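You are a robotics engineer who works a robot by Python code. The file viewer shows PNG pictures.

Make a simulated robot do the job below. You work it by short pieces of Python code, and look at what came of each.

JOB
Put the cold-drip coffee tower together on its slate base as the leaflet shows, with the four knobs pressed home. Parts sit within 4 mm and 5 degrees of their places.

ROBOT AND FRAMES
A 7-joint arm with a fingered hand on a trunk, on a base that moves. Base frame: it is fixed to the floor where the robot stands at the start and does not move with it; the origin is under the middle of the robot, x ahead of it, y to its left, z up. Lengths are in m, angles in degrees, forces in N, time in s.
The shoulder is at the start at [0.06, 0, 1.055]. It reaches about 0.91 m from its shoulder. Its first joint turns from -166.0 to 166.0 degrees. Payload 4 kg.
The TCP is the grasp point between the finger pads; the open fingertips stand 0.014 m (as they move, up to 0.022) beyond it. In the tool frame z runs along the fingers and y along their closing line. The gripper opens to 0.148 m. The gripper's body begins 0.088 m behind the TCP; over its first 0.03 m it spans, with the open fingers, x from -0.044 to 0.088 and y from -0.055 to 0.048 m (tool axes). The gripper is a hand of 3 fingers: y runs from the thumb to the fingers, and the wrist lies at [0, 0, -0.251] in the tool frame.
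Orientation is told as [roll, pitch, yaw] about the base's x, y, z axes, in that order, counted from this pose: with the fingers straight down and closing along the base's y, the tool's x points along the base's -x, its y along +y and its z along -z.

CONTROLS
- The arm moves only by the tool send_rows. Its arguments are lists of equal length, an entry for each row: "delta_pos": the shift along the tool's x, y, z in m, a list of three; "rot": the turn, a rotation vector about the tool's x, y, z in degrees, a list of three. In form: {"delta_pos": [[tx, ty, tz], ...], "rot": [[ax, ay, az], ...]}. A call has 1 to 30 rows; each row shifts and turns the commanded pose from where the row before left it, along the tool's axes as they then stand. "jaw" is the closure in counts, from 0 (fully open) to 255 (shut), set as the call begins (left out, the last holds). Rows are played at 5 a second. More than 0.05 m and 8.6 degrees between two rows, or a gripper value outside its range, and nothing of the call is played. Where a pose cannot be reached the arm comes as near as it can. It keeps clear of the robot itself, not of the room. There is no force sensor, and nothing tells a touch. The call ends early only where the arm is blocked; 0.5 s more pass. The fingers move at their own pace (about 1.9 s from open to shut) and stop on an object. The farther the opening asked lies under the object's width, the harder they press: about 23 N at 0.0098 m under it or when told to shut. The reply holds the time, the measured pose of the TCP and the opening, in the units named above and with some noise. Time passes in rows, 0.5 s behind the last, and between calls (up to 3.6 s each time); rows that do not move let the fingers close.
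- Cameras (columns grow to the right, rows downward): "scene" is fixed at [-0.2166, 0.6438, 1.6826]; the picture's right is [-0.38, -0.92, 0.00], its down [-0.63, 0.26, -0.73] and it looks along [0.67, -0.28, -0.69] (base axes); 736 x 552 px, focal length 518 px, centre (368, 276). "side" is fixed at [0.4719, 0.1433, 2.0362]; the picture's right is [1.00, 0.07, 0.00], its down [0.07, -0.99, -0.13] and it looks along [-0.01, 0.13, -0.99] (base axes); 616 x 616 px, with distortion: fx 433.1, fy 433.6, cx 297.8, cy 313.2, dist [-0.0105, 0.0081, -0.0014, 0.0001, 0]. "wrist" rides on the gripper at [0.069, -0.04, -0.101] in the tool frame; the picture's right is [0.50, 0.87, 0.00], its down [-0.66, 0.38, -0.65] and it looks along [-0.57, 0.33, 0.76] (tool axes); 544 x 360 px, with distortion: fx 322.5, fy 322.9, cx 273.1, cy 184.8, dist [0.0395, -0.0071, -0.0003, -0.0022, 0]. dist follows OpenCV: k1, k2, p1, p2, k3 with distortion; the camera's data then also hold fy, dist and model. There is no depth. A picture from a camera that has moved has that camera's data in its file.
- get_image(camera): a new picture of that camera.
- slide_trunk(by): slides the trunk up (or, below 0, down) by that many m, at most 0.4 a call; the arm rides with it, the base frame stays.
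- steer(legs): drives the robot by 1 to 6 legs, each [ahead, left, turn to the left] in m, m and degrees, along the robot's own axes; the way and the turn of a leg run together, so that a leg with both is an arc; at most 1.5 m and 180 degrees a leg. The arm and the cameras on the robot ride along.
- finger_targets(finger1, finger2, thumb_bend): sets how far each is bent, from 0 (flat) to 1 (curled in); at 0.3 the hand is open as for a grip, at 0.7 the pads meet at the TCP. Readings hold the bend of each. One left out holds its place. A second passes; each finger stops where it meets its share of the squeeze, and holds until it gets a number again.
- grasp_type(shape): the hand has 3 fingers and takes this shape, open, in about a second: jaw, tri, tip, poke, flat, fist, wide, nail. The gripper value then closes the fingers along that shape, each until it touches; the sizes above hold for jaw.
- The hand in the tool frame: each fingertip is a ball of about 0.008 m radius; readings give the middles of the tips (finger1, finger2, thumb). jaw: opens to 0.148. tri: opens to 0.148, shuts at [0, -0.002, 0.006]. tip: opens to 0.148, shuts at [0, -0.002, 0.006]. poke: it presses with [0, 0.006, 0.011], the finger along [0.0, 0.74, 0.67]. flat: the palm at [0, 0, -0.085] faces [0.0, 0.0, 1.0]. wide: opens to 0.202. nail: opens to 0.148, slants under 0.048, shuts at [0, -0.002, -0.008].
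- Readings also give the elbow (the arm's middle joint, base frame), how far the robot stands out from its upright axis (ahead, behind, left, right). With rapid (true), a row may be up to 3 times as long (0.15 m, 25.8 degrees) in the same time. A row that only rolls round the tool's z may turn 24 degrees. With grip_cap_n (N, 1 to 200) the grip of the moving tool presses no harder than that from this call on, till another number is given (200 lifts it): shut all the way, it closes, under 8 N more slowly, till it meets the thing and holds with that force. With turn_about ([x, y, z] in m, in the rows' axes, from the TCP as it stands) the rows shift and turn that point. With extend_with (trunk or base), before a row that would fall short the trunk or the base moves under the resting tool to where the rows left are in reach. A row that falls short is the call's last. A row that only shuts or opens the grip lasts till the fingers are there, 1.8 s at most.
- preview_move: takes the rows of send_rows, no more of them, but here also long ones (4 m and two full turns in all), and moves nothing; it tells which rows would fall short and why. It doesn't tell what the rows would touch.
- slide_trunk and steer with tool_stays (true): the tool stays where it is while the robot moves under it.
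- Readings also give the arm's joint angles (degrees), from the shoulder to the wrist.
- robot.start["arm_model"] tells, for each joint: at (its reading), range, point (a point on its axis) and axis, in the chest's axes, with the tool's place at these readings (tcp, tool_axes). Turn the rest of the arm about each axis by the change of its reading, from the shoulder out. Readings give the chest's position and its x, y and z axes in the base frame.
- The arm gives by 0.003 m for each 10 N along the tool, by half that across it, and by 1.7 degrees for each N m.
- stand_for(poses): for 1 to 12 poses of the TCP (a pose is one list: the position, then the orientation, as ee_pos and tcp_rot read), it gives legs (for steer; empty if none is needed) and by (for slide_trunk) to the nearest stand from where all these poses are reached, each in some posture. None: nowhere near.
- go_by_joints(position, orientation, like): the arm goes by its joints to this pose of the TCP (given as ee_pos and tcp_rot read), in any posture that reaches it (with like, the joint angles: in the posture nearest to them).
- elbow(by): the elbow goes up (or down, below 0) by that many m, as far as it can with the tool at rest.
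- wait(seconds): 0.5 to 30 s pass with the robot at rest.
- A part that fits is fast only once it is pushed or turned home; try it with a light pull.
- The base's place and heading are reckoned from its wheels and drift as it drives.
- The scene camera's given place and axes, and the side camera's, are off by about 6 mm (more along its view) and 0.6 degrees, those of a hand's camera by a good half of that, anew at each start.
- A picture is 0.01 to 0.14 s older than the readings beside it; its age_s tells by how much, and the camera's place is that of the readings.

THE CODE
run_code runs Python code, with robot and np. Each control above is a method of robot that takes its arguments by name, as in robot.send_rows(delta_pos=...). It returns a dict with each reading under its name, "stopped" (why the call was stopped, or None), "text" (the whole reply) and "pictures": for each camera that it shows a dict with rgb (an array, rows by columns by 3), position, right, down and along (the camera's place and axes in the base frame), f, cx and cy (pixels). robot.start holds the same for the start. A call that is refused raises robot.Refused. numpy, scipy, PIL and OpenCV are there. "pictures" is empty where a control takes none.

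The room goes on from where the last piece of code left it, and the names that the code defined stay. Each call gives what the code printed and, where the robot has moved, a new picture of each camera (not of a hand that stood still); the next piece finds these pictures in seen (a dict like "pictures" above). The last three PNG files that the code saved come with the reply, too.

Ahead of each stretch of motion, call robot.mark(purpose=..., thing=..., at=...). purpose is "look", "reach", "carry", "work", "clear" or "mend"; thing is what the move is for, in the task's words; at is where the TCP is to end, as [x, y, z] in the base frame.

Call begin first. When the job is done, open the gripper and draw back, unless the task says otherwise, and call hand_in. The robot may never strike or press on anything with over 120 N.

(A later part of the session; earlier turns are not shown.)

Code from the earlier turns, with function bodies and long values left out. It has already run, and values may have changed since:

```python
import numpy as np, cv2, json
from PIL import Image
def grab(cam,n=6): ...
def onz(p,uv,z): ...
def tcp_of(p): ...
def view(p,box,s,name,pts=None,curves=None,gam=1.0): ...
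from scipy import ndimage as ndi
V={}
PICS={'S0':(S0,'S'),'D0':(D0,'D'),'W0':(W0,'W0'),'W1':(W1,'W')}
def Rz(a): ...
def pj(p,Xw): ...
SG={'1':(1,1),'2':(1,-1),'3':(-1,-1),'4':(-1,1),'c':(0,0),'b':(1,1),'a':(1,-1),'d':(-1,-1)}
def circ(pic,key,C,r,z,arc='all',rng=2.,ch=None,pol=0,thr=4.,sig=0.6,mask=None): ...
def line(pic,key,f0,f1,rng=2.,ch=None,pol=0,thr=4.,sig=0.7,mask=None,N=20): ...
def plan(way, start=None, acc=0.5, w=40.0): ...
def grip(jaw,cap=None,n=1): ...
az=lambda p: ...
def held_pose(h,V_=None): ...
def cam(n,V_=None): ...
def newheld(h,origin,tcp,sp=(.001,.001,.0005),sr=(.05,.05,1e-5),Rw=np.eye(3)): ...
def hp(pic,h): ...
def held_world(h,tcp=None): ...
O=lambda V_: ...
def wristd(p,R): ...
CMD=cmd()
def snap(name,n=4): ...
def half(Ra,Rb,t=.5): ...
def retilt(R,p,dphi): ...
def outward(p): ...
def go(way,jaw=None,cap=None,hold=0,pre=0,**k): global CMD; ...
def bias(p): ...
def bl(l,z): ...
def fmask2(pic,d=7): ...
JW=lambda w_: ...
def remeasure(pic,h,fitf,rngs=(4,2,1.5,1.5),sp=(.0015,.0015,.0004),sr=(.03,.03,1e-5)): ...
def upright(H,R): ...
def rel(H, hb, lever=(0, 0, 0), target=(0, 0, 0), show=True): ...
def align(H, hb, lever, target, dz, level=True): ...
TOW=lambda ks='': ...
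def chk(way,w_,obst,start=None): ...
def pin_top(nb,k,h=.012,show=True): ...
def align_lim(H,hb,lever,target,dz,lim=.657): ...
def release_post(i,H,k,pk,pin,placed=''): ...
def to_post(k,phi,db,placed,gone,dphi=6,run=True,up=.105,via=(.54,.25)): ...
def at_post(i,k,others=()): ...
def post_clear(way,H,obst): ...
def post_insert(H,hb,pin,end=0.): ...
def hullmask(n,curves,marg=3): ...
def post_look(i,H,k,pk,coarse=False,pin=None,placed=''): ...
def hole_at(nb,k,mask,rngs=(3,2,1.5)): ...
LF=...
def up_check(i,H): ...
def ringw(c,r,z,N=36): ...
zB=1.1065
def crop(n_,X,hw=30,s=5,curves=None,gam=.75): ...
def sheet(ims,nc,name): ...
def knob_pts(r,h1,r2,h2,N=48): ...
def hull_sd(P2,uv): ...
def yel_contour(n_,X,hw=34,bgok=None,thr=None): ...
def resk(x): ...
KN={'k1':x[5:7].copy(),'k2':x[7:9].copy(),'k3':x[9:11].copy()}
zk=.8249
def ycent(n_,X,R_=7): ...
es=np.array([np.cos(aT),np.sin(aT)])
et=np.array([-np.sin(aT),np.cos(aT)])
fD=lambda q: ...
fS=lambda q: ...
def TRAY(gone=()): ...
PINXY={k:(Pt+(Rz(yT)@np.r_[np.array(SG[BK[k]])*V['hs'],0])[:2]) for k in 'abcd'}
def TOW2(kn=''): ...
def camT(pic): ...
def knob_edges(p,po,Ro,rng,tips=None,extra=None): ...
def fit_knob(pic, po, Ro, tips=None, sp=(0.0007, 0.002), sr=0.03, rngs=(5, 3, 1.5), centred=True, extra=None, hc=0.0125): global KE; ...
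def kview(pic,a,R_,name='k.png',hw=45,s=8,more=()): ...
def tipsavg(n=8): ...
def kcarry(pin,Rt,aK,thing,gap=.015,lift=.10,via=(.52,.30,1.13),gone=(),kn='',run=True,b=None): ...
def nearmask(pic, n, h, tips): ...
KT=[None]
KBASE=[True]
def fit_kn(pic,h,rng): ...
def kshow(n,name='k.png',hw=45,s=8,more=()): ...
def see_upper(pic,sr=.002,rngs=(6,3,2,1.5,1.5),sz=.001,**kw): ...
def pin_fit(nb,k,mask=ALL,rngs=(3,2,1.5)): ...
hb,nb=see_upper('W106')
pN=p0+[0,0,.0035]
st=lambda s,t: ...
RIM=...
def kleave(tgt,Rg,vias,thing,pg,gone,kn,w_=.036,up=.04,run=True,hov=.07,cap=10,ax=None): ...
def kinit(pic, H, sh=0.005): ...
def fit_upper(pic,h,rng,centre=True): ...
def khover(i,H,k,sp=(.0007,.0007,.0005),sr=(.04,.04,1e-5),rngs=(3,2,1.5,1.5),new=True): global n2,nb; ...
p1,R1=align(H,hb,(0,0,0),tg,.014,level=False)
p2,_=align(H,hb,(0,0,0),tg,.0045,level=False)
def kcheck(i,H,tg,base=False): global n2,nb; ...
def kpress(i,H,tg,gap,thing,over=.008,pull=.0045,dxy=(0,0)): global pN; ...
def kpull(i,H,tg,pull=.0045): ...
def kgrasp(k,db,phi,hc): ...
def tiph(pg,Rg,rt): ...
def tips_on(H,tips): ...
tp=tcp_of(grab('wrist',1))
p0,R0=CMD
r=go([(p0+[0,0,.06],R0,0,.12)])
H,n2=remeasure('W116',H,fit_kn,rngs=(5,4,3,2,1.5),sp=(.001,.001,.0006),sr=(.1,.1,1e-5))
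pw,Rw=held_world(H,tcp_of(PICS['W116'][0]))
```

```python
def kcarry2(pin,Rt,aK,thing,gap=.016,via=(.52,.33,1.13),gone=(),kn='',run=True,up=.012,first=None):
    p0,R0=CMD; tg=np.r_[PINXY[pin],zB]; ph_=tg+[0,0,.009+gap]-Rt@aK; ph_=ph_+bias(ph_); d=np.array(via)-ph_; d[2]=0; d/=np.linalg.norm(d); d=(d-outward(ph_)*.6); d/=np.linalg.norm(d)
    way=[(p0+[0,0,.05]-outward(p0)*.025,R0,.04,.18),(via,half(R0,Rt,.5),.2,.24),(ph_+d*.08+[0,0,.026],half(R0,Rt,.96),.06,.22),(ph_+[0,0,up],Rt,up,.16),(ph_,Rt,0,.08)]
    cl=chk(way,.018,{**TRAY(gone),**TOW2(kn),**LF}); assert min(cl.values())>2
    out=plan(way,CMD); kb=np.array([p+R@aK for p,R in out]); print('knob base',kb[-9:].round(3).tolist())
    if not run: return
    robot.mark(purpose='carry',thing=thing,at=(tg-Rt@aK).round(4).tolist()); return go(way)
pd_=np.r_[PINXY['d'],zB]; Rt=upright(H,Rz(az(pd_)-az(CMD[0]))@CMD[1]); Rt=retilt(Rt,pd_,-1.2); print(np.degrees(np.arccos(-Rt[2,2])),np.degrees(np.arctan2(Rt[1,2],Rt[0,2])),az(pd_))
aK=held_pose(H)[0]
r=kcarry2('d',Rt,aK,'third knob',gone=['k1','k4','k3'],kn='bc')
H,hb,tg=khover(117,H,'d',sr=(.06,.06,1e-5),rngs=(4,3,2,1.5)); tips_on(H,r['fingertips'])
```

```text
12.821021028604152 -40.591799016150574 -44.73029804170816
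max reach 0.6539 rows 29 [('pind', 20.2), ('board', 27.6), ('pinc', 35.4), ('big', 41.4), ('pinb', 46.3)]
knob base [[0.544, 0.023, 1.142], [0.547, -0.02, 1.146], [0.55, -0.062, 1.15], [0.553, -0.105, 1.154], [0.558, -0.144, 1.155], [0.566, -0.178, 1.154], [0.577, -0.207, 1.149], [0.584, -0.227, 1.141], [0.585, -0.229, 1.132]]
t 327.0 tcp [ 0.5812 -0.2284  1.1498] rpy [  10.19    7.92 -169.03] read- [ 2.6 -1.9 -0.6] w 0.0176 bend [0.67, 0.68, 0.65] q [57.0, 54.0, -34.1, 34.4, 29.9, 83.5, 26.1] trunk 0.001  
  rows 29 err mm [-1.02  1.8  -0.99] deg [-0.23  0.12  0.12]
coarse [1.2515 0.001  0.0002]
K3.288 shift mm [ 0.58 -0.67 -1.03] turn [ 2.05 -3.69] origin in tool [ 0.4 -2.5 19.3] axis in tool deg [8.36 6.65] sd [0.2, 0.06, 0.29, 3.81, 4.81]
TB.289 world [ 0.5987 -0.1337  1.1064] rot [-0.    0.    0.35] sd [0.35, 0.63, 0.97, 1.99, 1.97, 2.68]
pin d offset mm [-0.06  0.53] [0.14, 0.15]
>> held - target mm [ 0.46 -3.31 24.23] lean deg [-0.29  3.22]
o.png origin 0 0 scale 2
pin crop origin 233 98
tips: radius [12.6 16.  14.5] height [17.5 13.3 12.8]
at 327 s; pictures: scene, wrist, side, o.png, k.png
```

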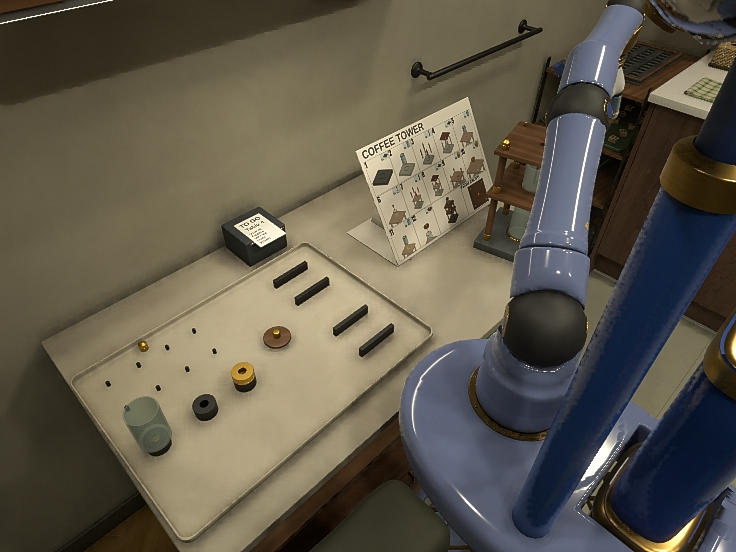

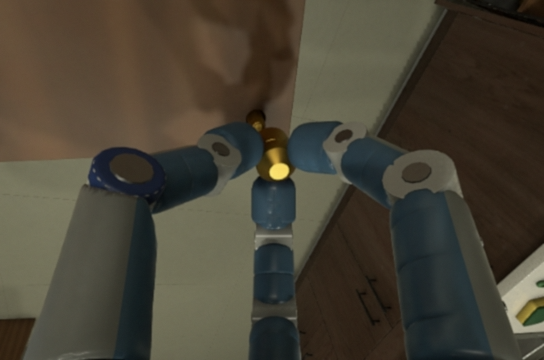

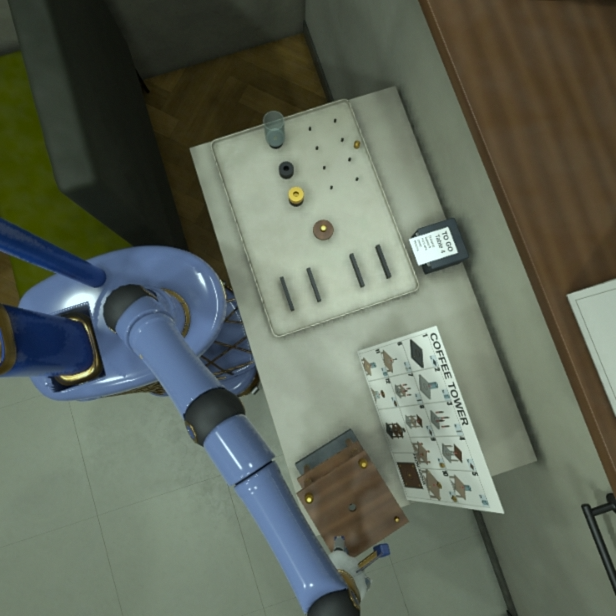

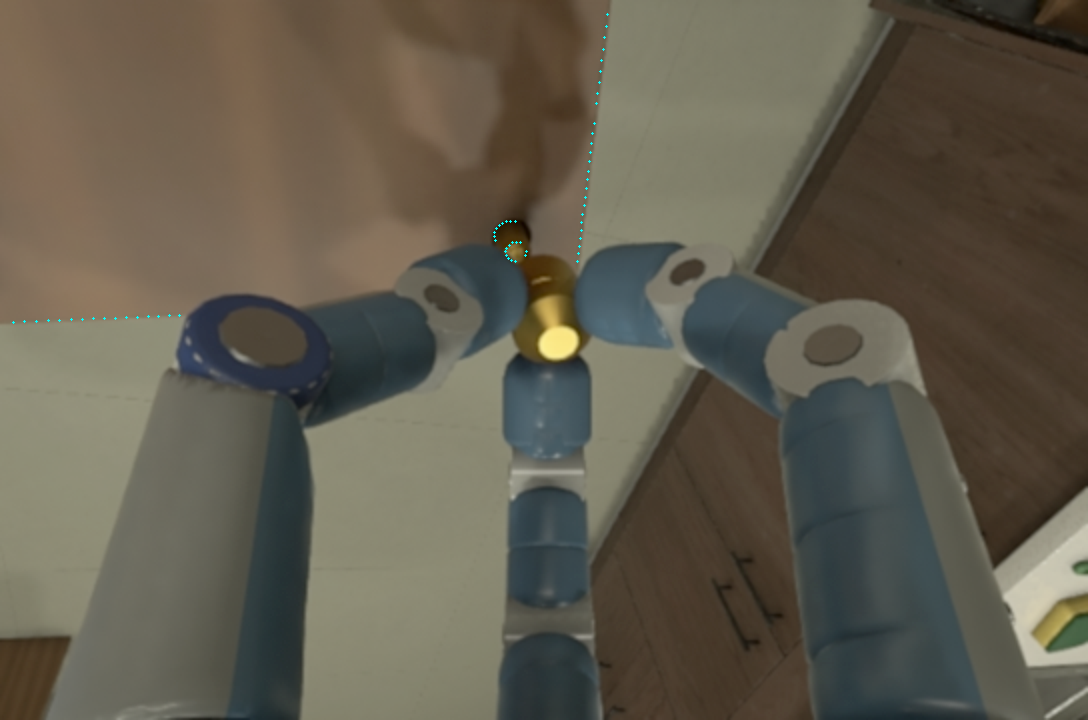

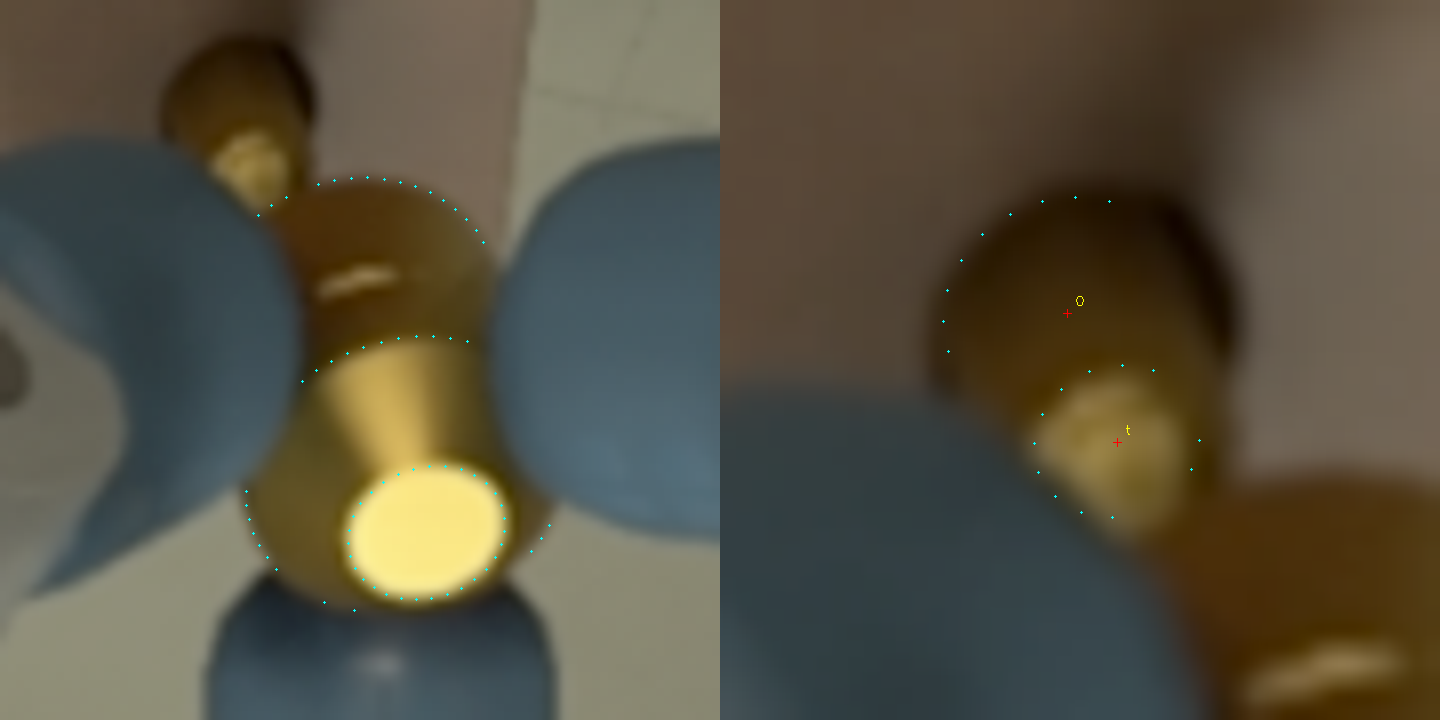

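```python
q=onz(cam(nb),np.array([1116-720,448])/16-.5+[233,98],V['pth']); tg=np.r_[q[:2],0]; d=rel(H,hb,(0,0,0),tg)
p1,R1=align(H,hb,(0,0,0),tg,.0135); p2,_=align(H,hb,(0,0,0),tg,.0045); print(wristd(p1,R1),wristd(p2,R1)); assert wristd(p1,R1)<.657
r=go([(p1,R1,.002,.04),(p2,R1,0,.012)])
H,hb=kcheck(118,H,tg); tips_on(H,r['fingertips'])
```

```text
>> held - target mm [ 0.65 -3.19 24.23] lean deg [-0.29  3.22]
0.6576546023528144 0.6545349517826652
Traceback (most recent call last):
  File "code186", line 2, in <module>
    p1,R1=align(H,hb,(0,0,0),tg,.0135); p2,_=align(H,hb,(0,0,0),tg,.0045); print(wristd(p1,R1),wristd(p2,R1)); assert wristd(p1,R1)<.657
                                                                                                                      ^^^^^^^^^^^^^^^^^^
AssertionError
at 327 s; pictures: none, as the robot has not moved
```

```python
def align_k(H,hb,tg,dz,lim=.655):
    d=rel(H,hb,(0,0,0),tg,False); po,Ro=held_pose(H); piv=CMD[0]+CMD[1]@po; R=upright(H,CMD[1])
    for dph in np.arange(0,12,.2):
        R_=retilt(R,piv,dph); Q=R_@CMD[1].T; p=piv-d+[0,0,dz]+Q@(CMD[0]-piv)
        if wristd(p,R_)<lim: break
    print('left lean',round(dph,1),'tilt',np.degrees(np.arccos(-R_[2,2])).round(1)); return p,R_
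p1,R1=align_k(H,hb,tg,.0135); p2=p1-[0,0,.009]
r=go([(p1,R1,.002,.04),(p2,R1,0,.012)])
H,hb=kcheck(118,H,tg); tips_on(H,r['fingertips'])
```

```text
left lean 0.6 tilt 11.3
t 328.5 tcp [ 0.5813 -0.2274  1.1295] rpy [   7.2     9.01 -169.57] read- [ 3.5 -0.6  2.1] w 0.0185 bend [0.67, 0.68, 0.65] q [58.5, 55.6, -32.5, 34.0, 31.4, 84.2, 25.9] trunk 0.001  
  rows 6 err mm [-0.29  0.55 -1.59] deg [ 0.08 -0.27  0.01]
K3.291 shift mm [ 0.66  0.46 -0.38] turn [0.24 1.2 ] origin in tool [ 0.6 -2.  19.8] axis in tool deg [7.66 7.65] sd [0.29, 0.15, 0.38, 9.54, 8.87]
TB.292 world [ 0.5992 -0.1341  1.1064] rot [ 0.   -0.   -0.25] sd [0.37, 0.72, 0.97, 2.0, 1.99, 8.03]
>> held - target mm [ 1.81 -1.28  3.55] lean deg [-0.94 -0.69]
tips: radius [12.  15.6 14.4] height [17.9 14.3 12.6]
at 329 s; pictures: scene, wrist, side, k.png
```

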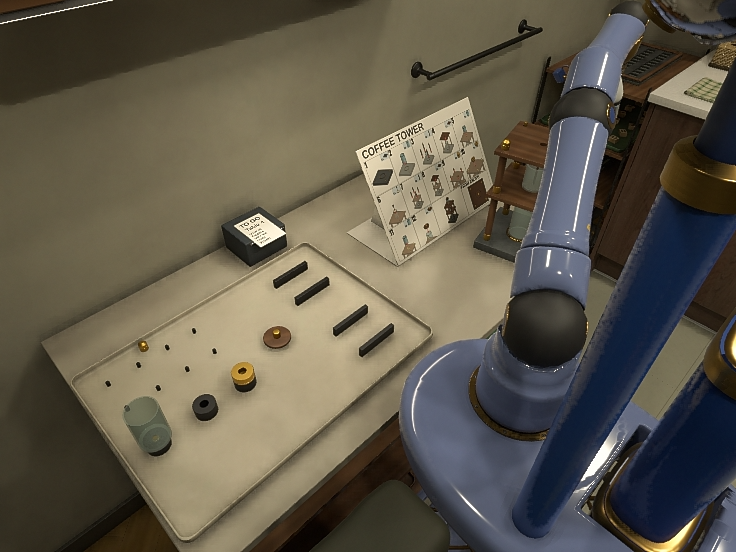

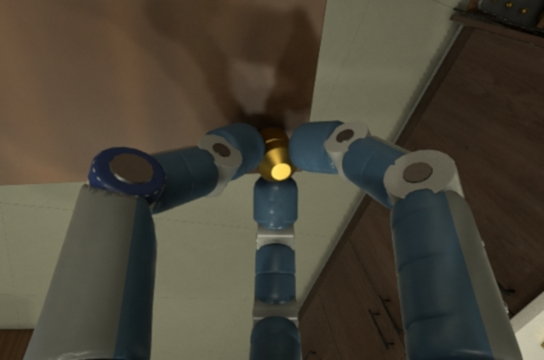

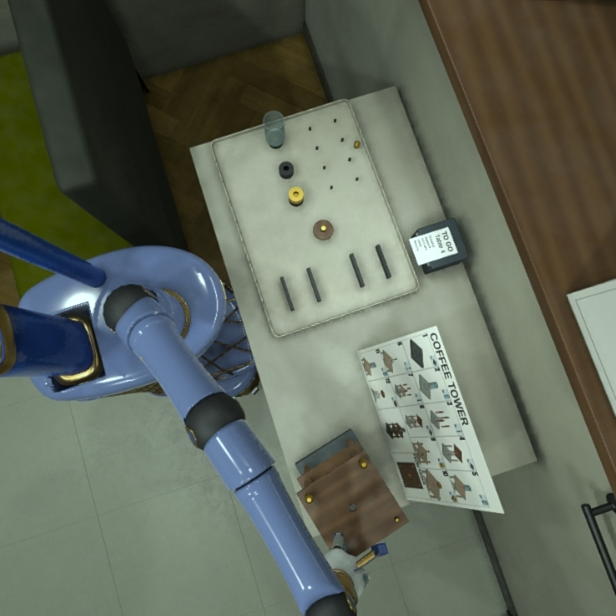

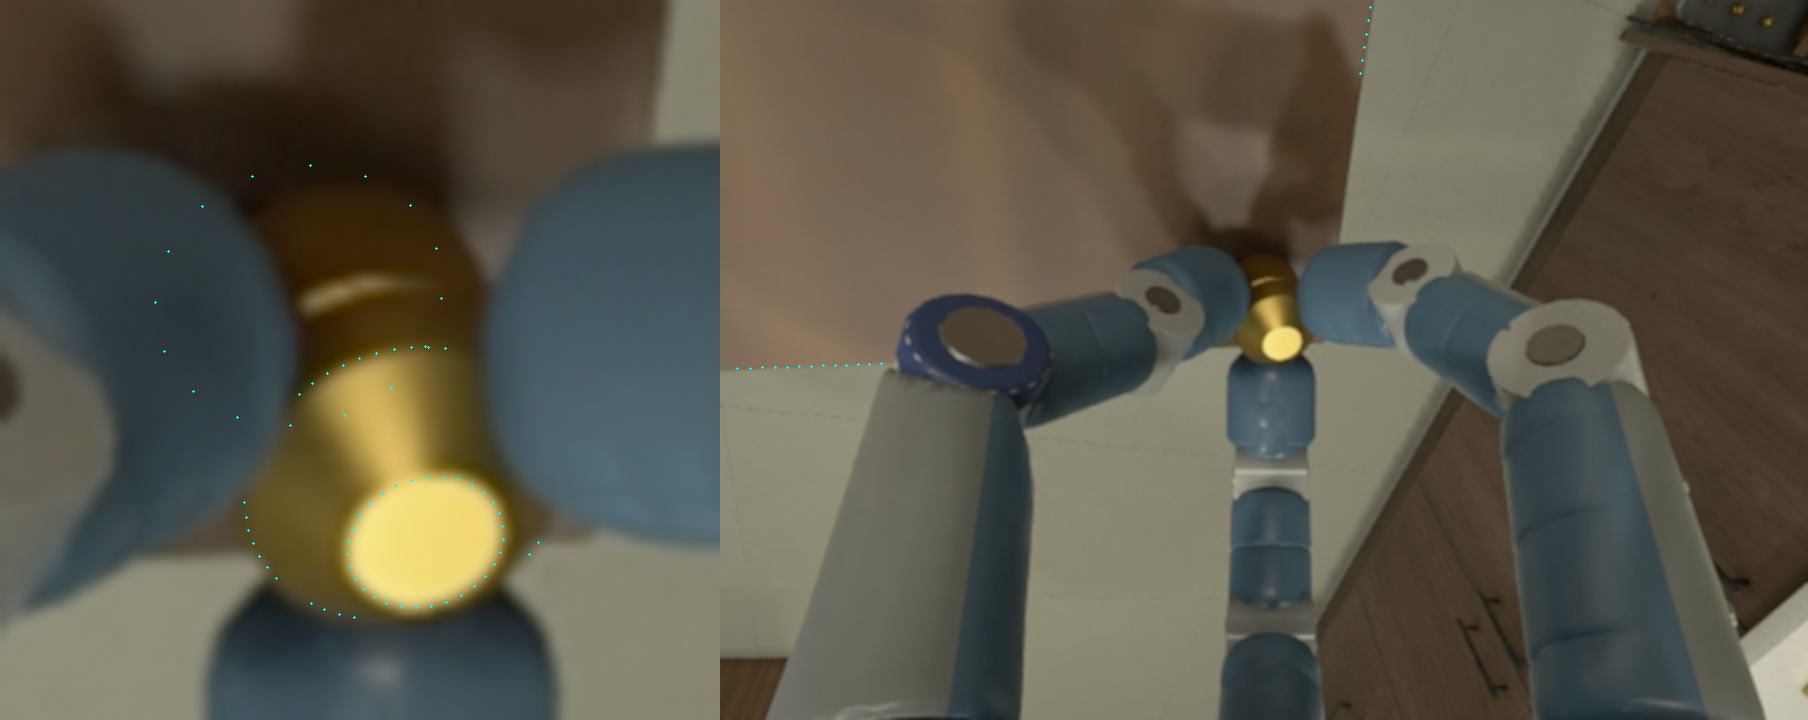

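```python
def fit_upper(pic,h,rng,centre=True):
    n=hp(pic,h); fm=fmask2(pic); im=ndi.gaussian_filter(PICS[pic][0]['rgb'].astype(float),(.8,.8,0)); brown=(im[...,0]>im[...,1]*1.08)&(im[...,0]>im[...,2]*1.17)&(im[...,0]<im[...,2]*2.1); p=cam(n)
    g=lambda q:(np.clip(q[:,1].round().astype(int),0,359),np.clip(q[:,0].round().astype(int),0,543))
    for a_,b_ in ('12','23','34','41'):
        A_,B_=bl(SG[a_],0)(V)[0],bl(SG[b_],0)(V)[0]; out=(A_+B_)/2/V['bs']; facing=(p['position']-(A_+B_)/2)@out>0
        ts=np.linspace(0,1,41)[:,None]; Xs=A_*(1-ts)+B_*ts; u_=pj(p,Xs); vis=(((Xs-p['position'])@p['along'])/np.linalg.norm(Xs-p['position'],axis=1)>.55)&(u_[:,0]>0)&(u_[:,0]<544)&(u_[:,1]>0)&(u_[:,1]<360)
        if vis.sum()<2: continue
        Xm=Xs[vis]; e_=np.diff(pj(p,Xm[[0,-1]]),axis=0)[0]; e_/=np.linalg.norm(e_); nrm=np.array([e_[1],-e_[0]]); xm=Xm.mean(0); sg=np.sign((pj(p,[xm+out*.005])[0]-pj(p,[xm])[0])@nrm); nrm=nrm*sg
        mk=lambda uv,nrm=nrm:fm(uv)&brown[g(uv-nrm*(rng+1.5))]&brown[g(uv-nrm*(rng+4))]&(uv[:,0]>3)&(uv[:,0]<540)&(uv[:,1]>3)&(uv[:,1]<356)
        dz=0
        if facing:
            wd=(pj(p,[xm-[0,0,.012]])[0]-pj(p,[xm])[0])@nrm
            if wd<4: dz=-V['btk']; mk0=mk; mk=lambda uv,nrm=nrm,mk0=mk0:mk0(uv)&~brown[g(uv+nrm*(rng+2))]; facing=False
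        um=pj(p,Xm); ob=np.median(im[g(um+nrm*(rng+4))][:,1])>np.median(im[g(um-nrm*(rng+4))][:,1])
        line(n,'e'+a_,bl(SG[a_],dz),bl(SG[b_],dz),min(rng,3) if facing else rng,ch=[.6,.2,.2] if facing else [.6,-1,0] if ob else [1,0,-.4],pol=-int(sg),thr=1.2,mask=mk,N=70,sig=.7 if facing else .5)
    if centre: circ(n,'hc',O,'Bcr',0,'all',rng,ch=[1,0,0],pol=1,thr=5,mask=fm,sig=.4)
    return n
hb,nb=see_upper('W118'); d=rel(H,hb,(0,0,0),tg)
H,hb=kpress(119,H,tg,.0035,'third knob',over=.0075)
Image.open('k.png').save('k0.png')
assert abs(rel(H,hb,(0,0,0),tg,False)[2])<.002
H,hb=kpull(120,H,tg,pull=.005)
```

```text
TB.293 world [ 0.5995 -0.1343  1.1064] rot [0.   0.   0.64] sd [0.37, 0.68, 0.97, 1.99, 1.98, 4.08]
>> held - target mm [ 0.03 -0.82  3.56] lean deg [-0.94 -0.69]
t 329.7 tcp [ 0.5793 -0.2251  1.1266] rpy [   7.41    8.91 -169.45] read- [ 2.4 -3.7 -1. ] w 0.0178 bend [0.67, 0.69, 0.66] q [57.7, 54.9, -32.6, 36.7, 31.1, 82.4, 25.3] trunk 0.001  
  rows 4 err mm [-2.2   2.87  6.5 ] deg [-0.14 -0.22  0.09]
[[0.0118, 0.0081, 0.0047], [-0.0105, 0.0049, 0.0046], [-0.0003, -0.0122, 0.0041]]
K3.294 shift mm [0.74 0.14 0.6 ] turn [ 0.93 -0.43] origin in tool [ 0.7 -1.1 19.3] axis in tool deg [6.99 6.9 ] sd [0.31, 0.15, 0.39, 10.26, 9.9]
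TB.295 world [ 0.5977 -0.1342  1.1065] rot [0.01 0.   0.47] sd [0.39, 0.72, 0.97, 2.0, 1.99, 6.79]
>> held - target mm [0.32 0.38 1.16] lean deg [-1.74 -0.06]
t 330.7 tcp [ 0.5831 -0.2275  1.1299] rpy [   7.08    8.73 -169.53] read- [-0.1 -1.2  1.4] w 0.0162 bend [0.67, 0.68, 0.66] q [58.8, 56.1, -32.4, 32.8, 31.1, 85.0, 26.3] trunk 0.001  
  rows 3 err mm [ 1.54  0.52 -2.73] deg [0.15 0.02 0.07]
K3.296 shift mm [-1.14 -0.3  -1.01] turn [-0.29  0.04] origin in tool [ 0.7 -2.4 20.2] axis in tool deg [7.23 7.05] sd [0.3, 0.16, 0.38, 10.63, 8.86]
TB.297 world [ 0.6013 -0.1361  1.1065] rot [-0.01 -0.    0.11] sd [0.38, 0.73, 0.97, 2.0, 1.99, 9.66]
>> held - target mm [0.86 1.08 3.39] lean deg [-1.47 -0.16]
TB.298 world [ 0.6015 -0.1359  1.1063] rot [-0.33 -0.2  -0.46] sd [0.74, 1.36, 1.78, 11.57, 10.49, 7.58]
>> held - target mm [1.61 0.77 3.15] lean deg [-1.47 -0.16]
at 331 s; pictures: scene, wrist, side, k0.png, k.png, m.png
```

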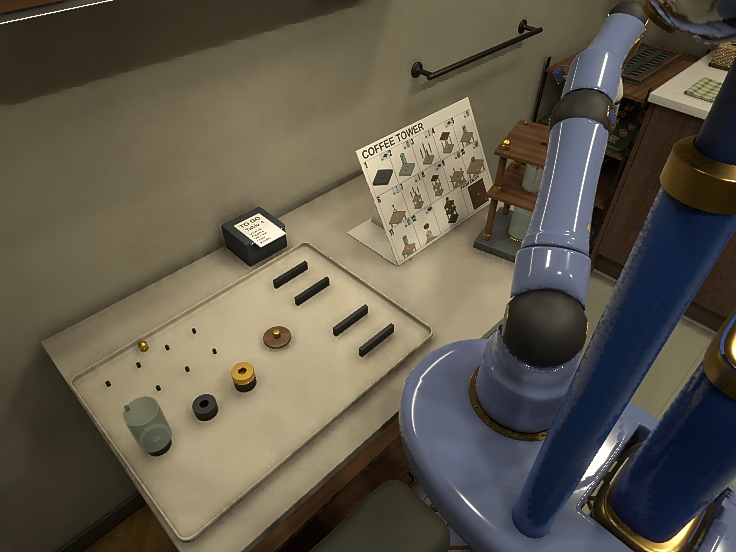

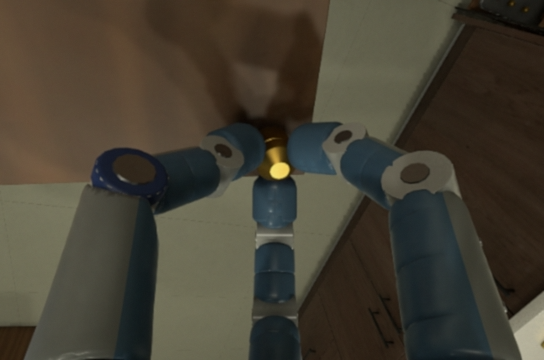

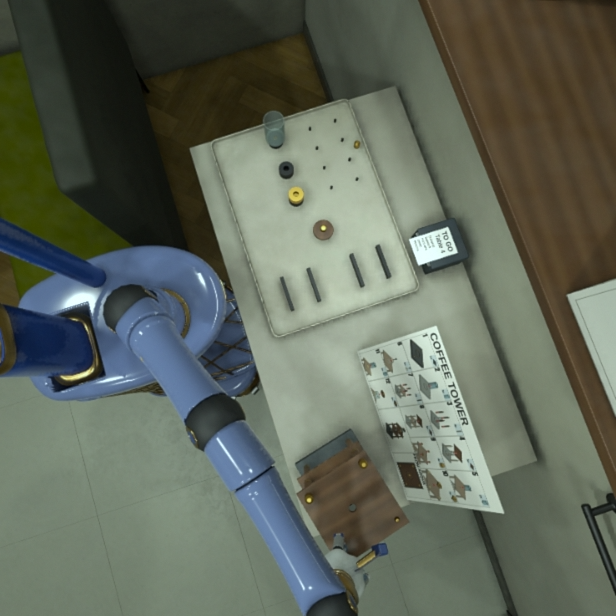

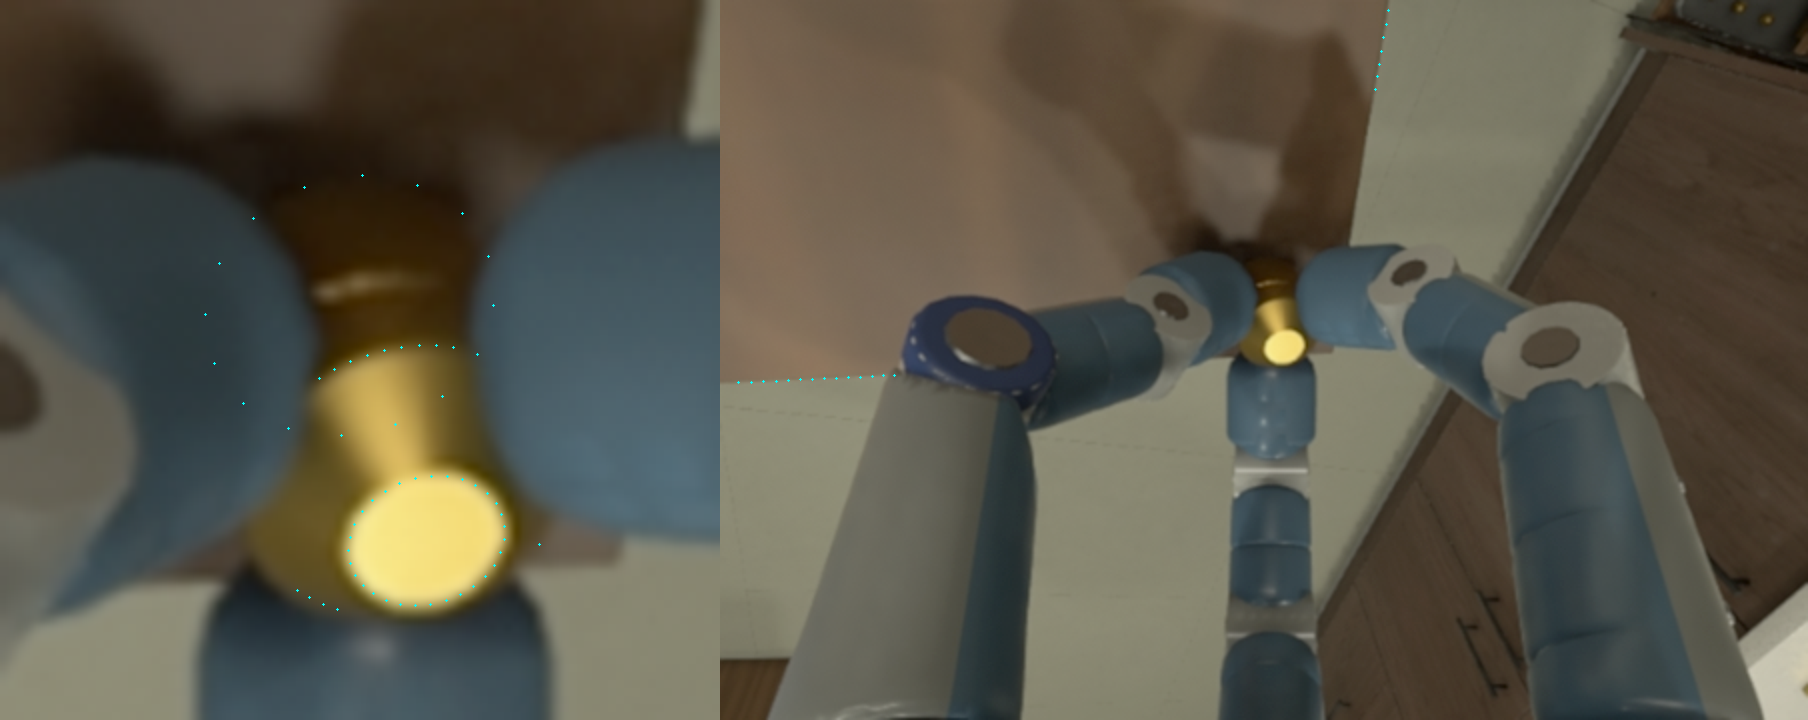

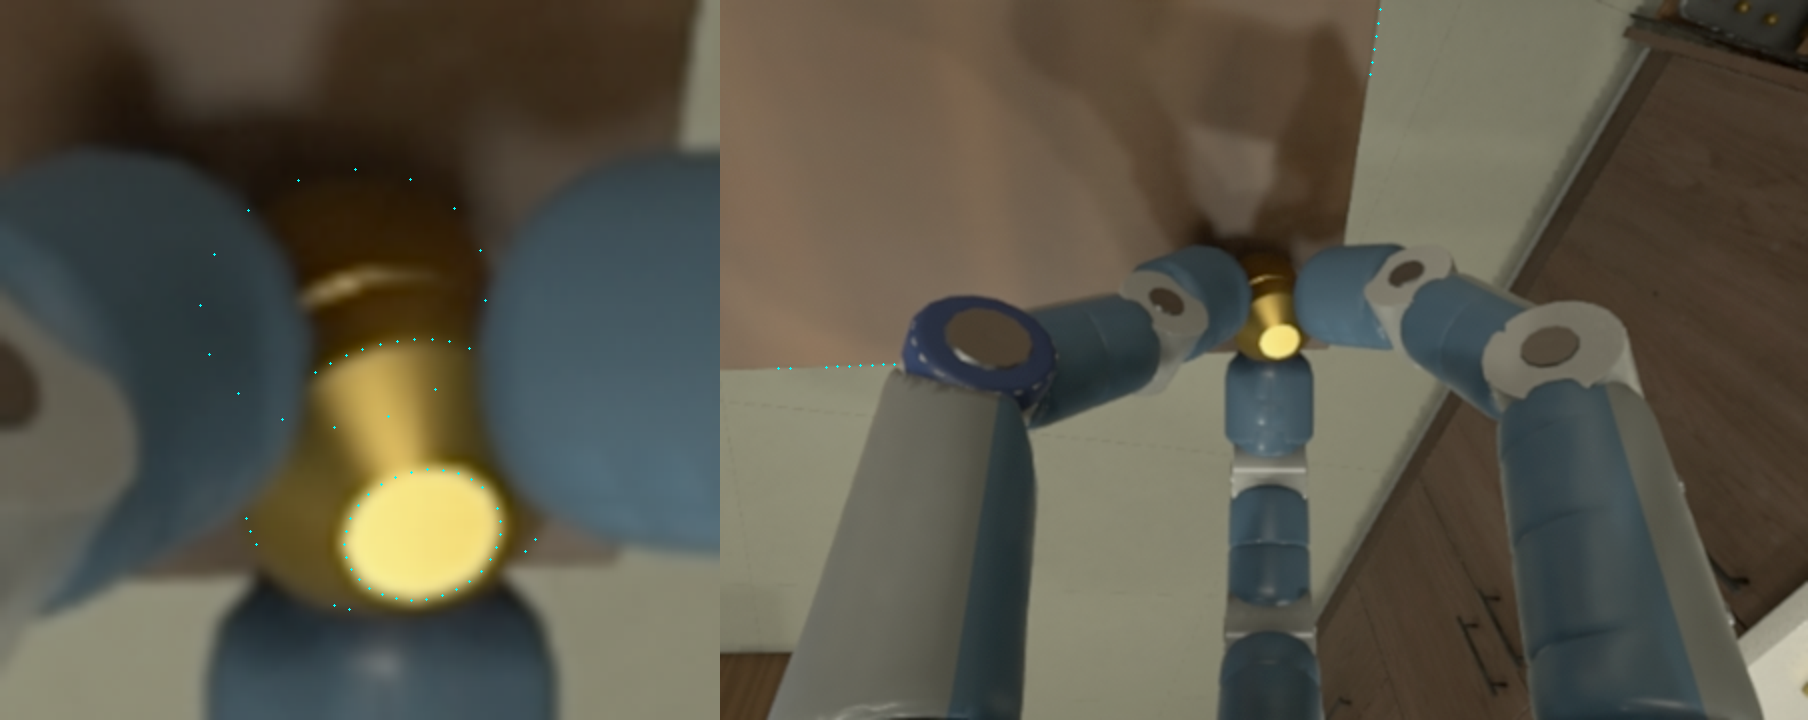

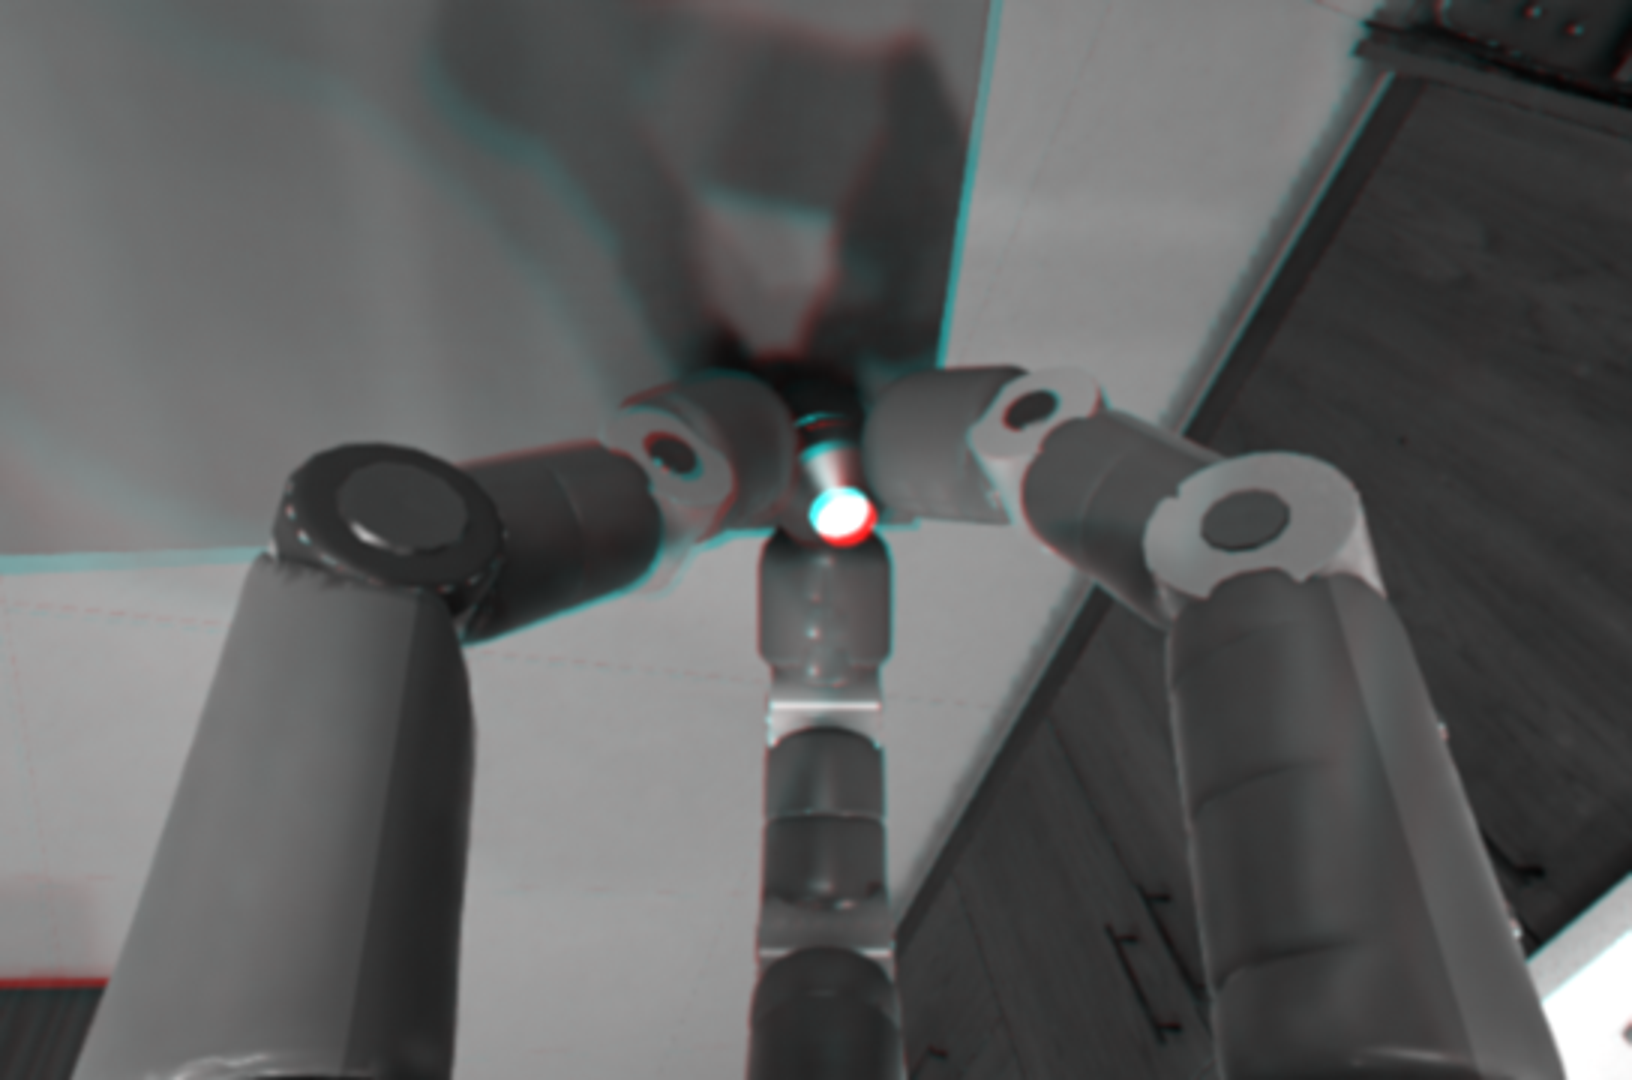

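```python
ims=[]
for n_ in ('W116','W114','W22','W16','W78','W84'):
    p=cam(n_); rows=[]
    # profile across the rim, as a function of the ray's s at z=0.835
    ss=np.arange(.860,.905,.00025); tt={'W116':(.62,.655),'W114':(.44,.49),'W22':(.57,.60),'W16':(.50,.55),'W78':(.44,.49),'W84':(.44,.50)}[n_]
    im=p['rgb'].astype(float).mean(2); pr=[]
    for t in np.linspace(*tt,30):
        X=np.c_[ss[:,None]*es+t*et,np.full(len(ss),.835)]; uv=pj(p,X); pr.append(ndi.map_coordinates(im,[uv[:,1],uv[:,0]],order=1,mode='nearest'))
    pr=np.median(pr,0); sl=(.883-p['position'][:2]@es)/(p['position'][2]-.835)
    I=np.full((200,len(ss)*5,3),255,np.uint8); I[:40]=np.repeat(np.clip(pr*1.3,0,255),5)[None,:,None]
    for j in range(len(ss)-1): cv2.line(I,(j*5,int(195-(pr[j]-pr.min())/np.ptp(pr)*145)),(j*5+5,int(195-(pr[j+1]-pr.min())/np.ptp(pr)*145)),(0,0,0),1)
    for s_ in np.arange(.860,.905,.005): x_=int((s_-.86)/.00025*5); cv2.line(I,(x_,40),(x_,200),(200,200,255),1); cv2.putText(I,'%.3f'%s_,(x_+2,55),0,.4,(0,0,255),1)
    cv2.putText(I,'%s slope %.2f'%(n_,sl),(5,190),0,.55,(255,0,0),1); ims.append(I)
Image.fromarray(np.vstack(ims)).save('a.png')
view(cam('W116'),(330,0,460,150),7,'b.png',gam=.8)
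```

```text
b.png origin 330 0 scale 7
at 331 s; pictures: a.png, b.png
```

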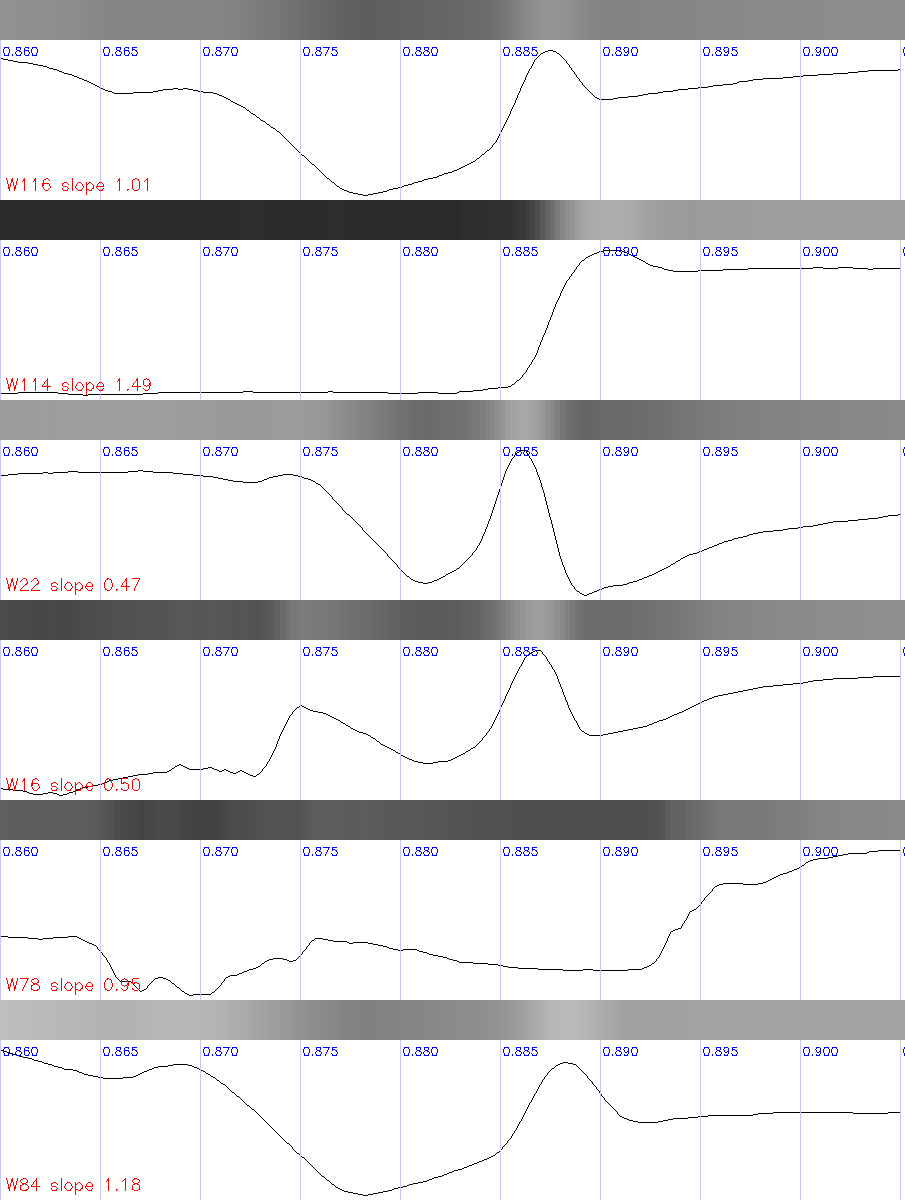

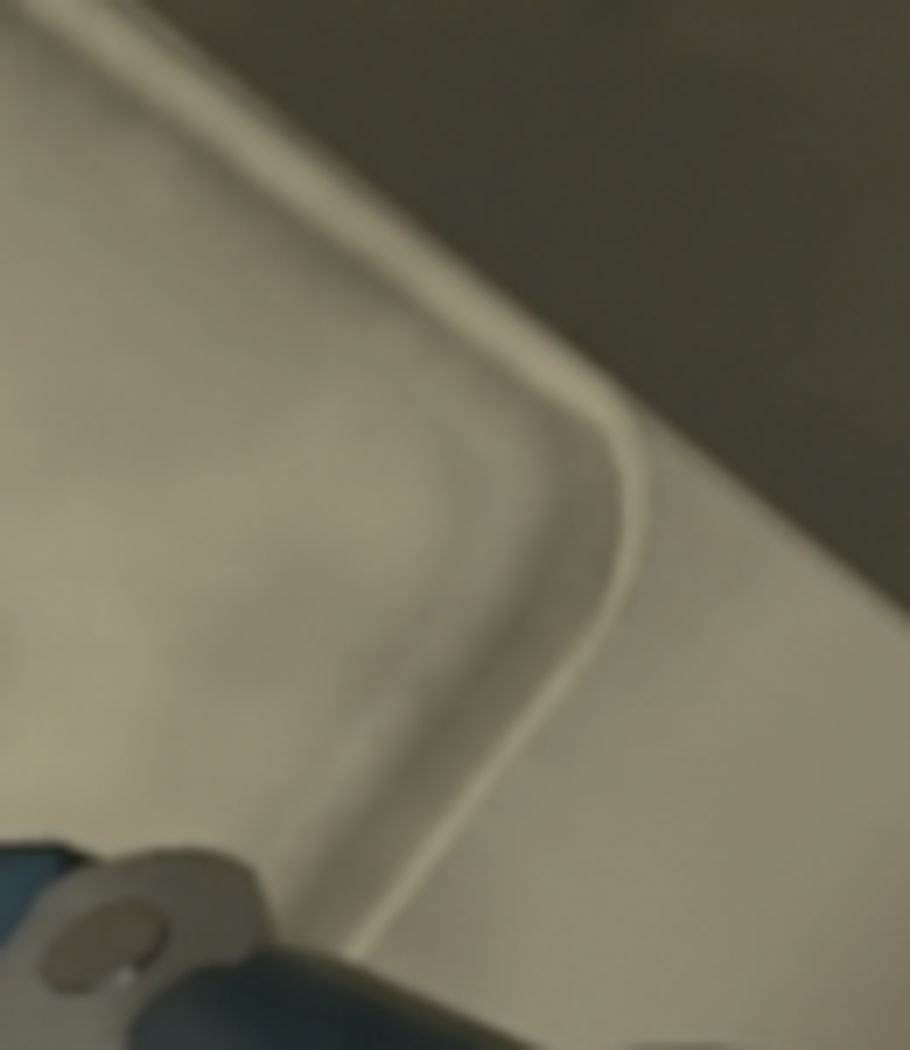

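```python
RIM={k:v for k,v in RIM.items() if k[:2]!='rf'}; RIM.update({'rf%d'%i:(st(.8845,t),.0017,.838) for i,t in enumerate(np.arange(.46,.58,.002))})
def kleave(tgt,Rg,vias,thing,pg,gone,kn,w_=.036,up=.04,run=True,hov=.07,cap=10,ax=None,dphi=0,inw=0,w2=None,what='knob'):
    p0,R0=CMD; ax=np.array([0,0,1.]) if ax is None else ax; R1=retilt(R0,p0,dphi); w2=w2 or w_
    way=[(p0+[0,0,up]-outward(p0)*inw,R1,.015,.12)]+[(v,half(R1,Rg,f),b_,.24) for v,f,b_ in vias]+[(tgt+ax*hov,Rg,.04,.24),(tgt,Rg,0,.1)]
    cl=chk(way,w2,{**TRAY(gone),**TOW2(kn),**LF,**RIM}); print([(k,v) for k,v in sorted(cl.items(),key=lambda x:x[1]) if k!='board'][:4]); assert min(v for k,v in cl.items() if k!='board')>.5
    assert max(wristd(*o) for o in plan(way,CMD))<.6572
    if not run: return
    robot.mark(purpose='clear',thing=what,at=(p0+[0,0,up]).round(4).tolist()); grip(JW(w_),cap)
    robot.mark(purpose='reach',thing=thing,at=pg.round(4).tolist()); return go(way,jaw=None if w2==w_ else JW(w2))
pg,Rg=kgrasp('k2',110,23.8,.0205); tgt=pg+bias(pg)*[.7,.7,1.5]; print(wristd(tgt,Rg))
CM0=CMD; CMD=(pN-[0,0,.001],CMD[1]); args=(tgt,Rg,[([.545,-.10,1.185],.08,.06),([.53,.48,1.08],.65,.2)],'last knob',pg-[0,0,.005],['k1','k4','k3','k2'],'bcd'); kw=dict(w_=.032,up=.034,hov=.07,dphi=3,inw=.006,ax=np.array([0,0,1.])-outward(pg)*.1)
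try: kleave(*args,run=False,**kw)
finally: CMD=CM0
r=go([(pN-[0,0,.001],CMD[1],0,.02)])
r=kleave(*args,**kw)
snap('W121'); PICS['D121']=(grab('side',24),'D'); PICS['S121']=(grab('scene',24),'S')
newheld('K2',np.r_[KN['k2'],zk],tcp_of(PICS['W121'][0])); KT[0]=np.array(r['fingertips']); KBASE[0]=True
H,n2=remeasure('W121','K2',fit_kn,rngs=(6,3,2,1.5),sp=(.002,.002,.0004),sr=(.003,.003,1e-5)); kshow(n2,hw=60,s=6)
tips_on(H,r['fingertips'])
Image.fromarray(np.hstack([view(cam(n_),(475,110,600,275),5.5,None,gam=.8) for n_ in ('S114','S121')])).save('m.png')
```

```text
0.6515244249992578
max reach 0.6515 rows 28 [('board', 3.2), ('rf22', 4.4), ('rf21', 4.5), ('rf23', 4.5), ('rf24', 4.7)]
[('rf22', 4.4), ('rf21', 4.5), ('rf23', 4.5), ('rf24', 4.7)]
t 331.4 tcp [ 0.5812 -0.2279  1.1283] rpy [   7.19    8.74 -169.53] read- [ 2.6 -0.9 -1.8] w 0.0164 bend [0.67, 0.68, 0.66] q [58.4, 55.6, -32.4, 34.7, 31.0, 83.7, 25.8] trunk 0.001  
  rows 2 err mm [-0.35  0.14  1.66] deg [ 0.04 -0.    0.04]
max reach 0.6515 rows 28 [('board', 3.2), ('rf22', 4.4), ('rf21', 4.5), ('rf23', 4.5), ('rf24', 4.7)]
[('rf22', 4.4), ('rf21', 4.5), ('rf23', 4.5), ('rf24', 4.7)]
t 332.7 tcp [ 0.5802 -0.2279  1.1262] rpy [   7.18    8.68 -169.45] read- [ 2.6 -0.5  0.5] w 0.0319 bend [0.62, 0.62, 0.62] q [58.3, 55.5, -32.4, 35.0, 31.0, 83.5, 25.7] trunk 0.001  
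  tips [[0.0198, 0.0111, 0.0052], [-0.02, 0.0108, 0.0055], [-0.0001, -0.0227, 0.0055]]
t 338.8 tcp [0.5911 0.8132 0.8522] rpy [ 23.34   4.19 -48.81] read- [ 2.2 -0.7  0.1] w 0.0318 bend [0.62, 0.62, 0.62] q [-25.9, 80.0, 8.0, 33.5, -9.7, 43.1, 13.0] trunk 0.001  
  rows 28 err mm [-1.15 -0.14 -0.24] deg [0.04 0.22 0.09]
K2.299 shift mm [-0.88  0.65  0.34] turn [0.11 0.15] origin in tool [-1.3 -9.2 25.3] axis in tool deg [ 4.   22.68] sd [0.21, 0.04, 0.19, 2.46, 2.63]
k.png origin 200 81 scale 6
tips: radius [23.9 23.  21.1] height [27.3 24.8 11.9]
at 339 s; pictures: scene, wrist, side, k.png, m.png
```

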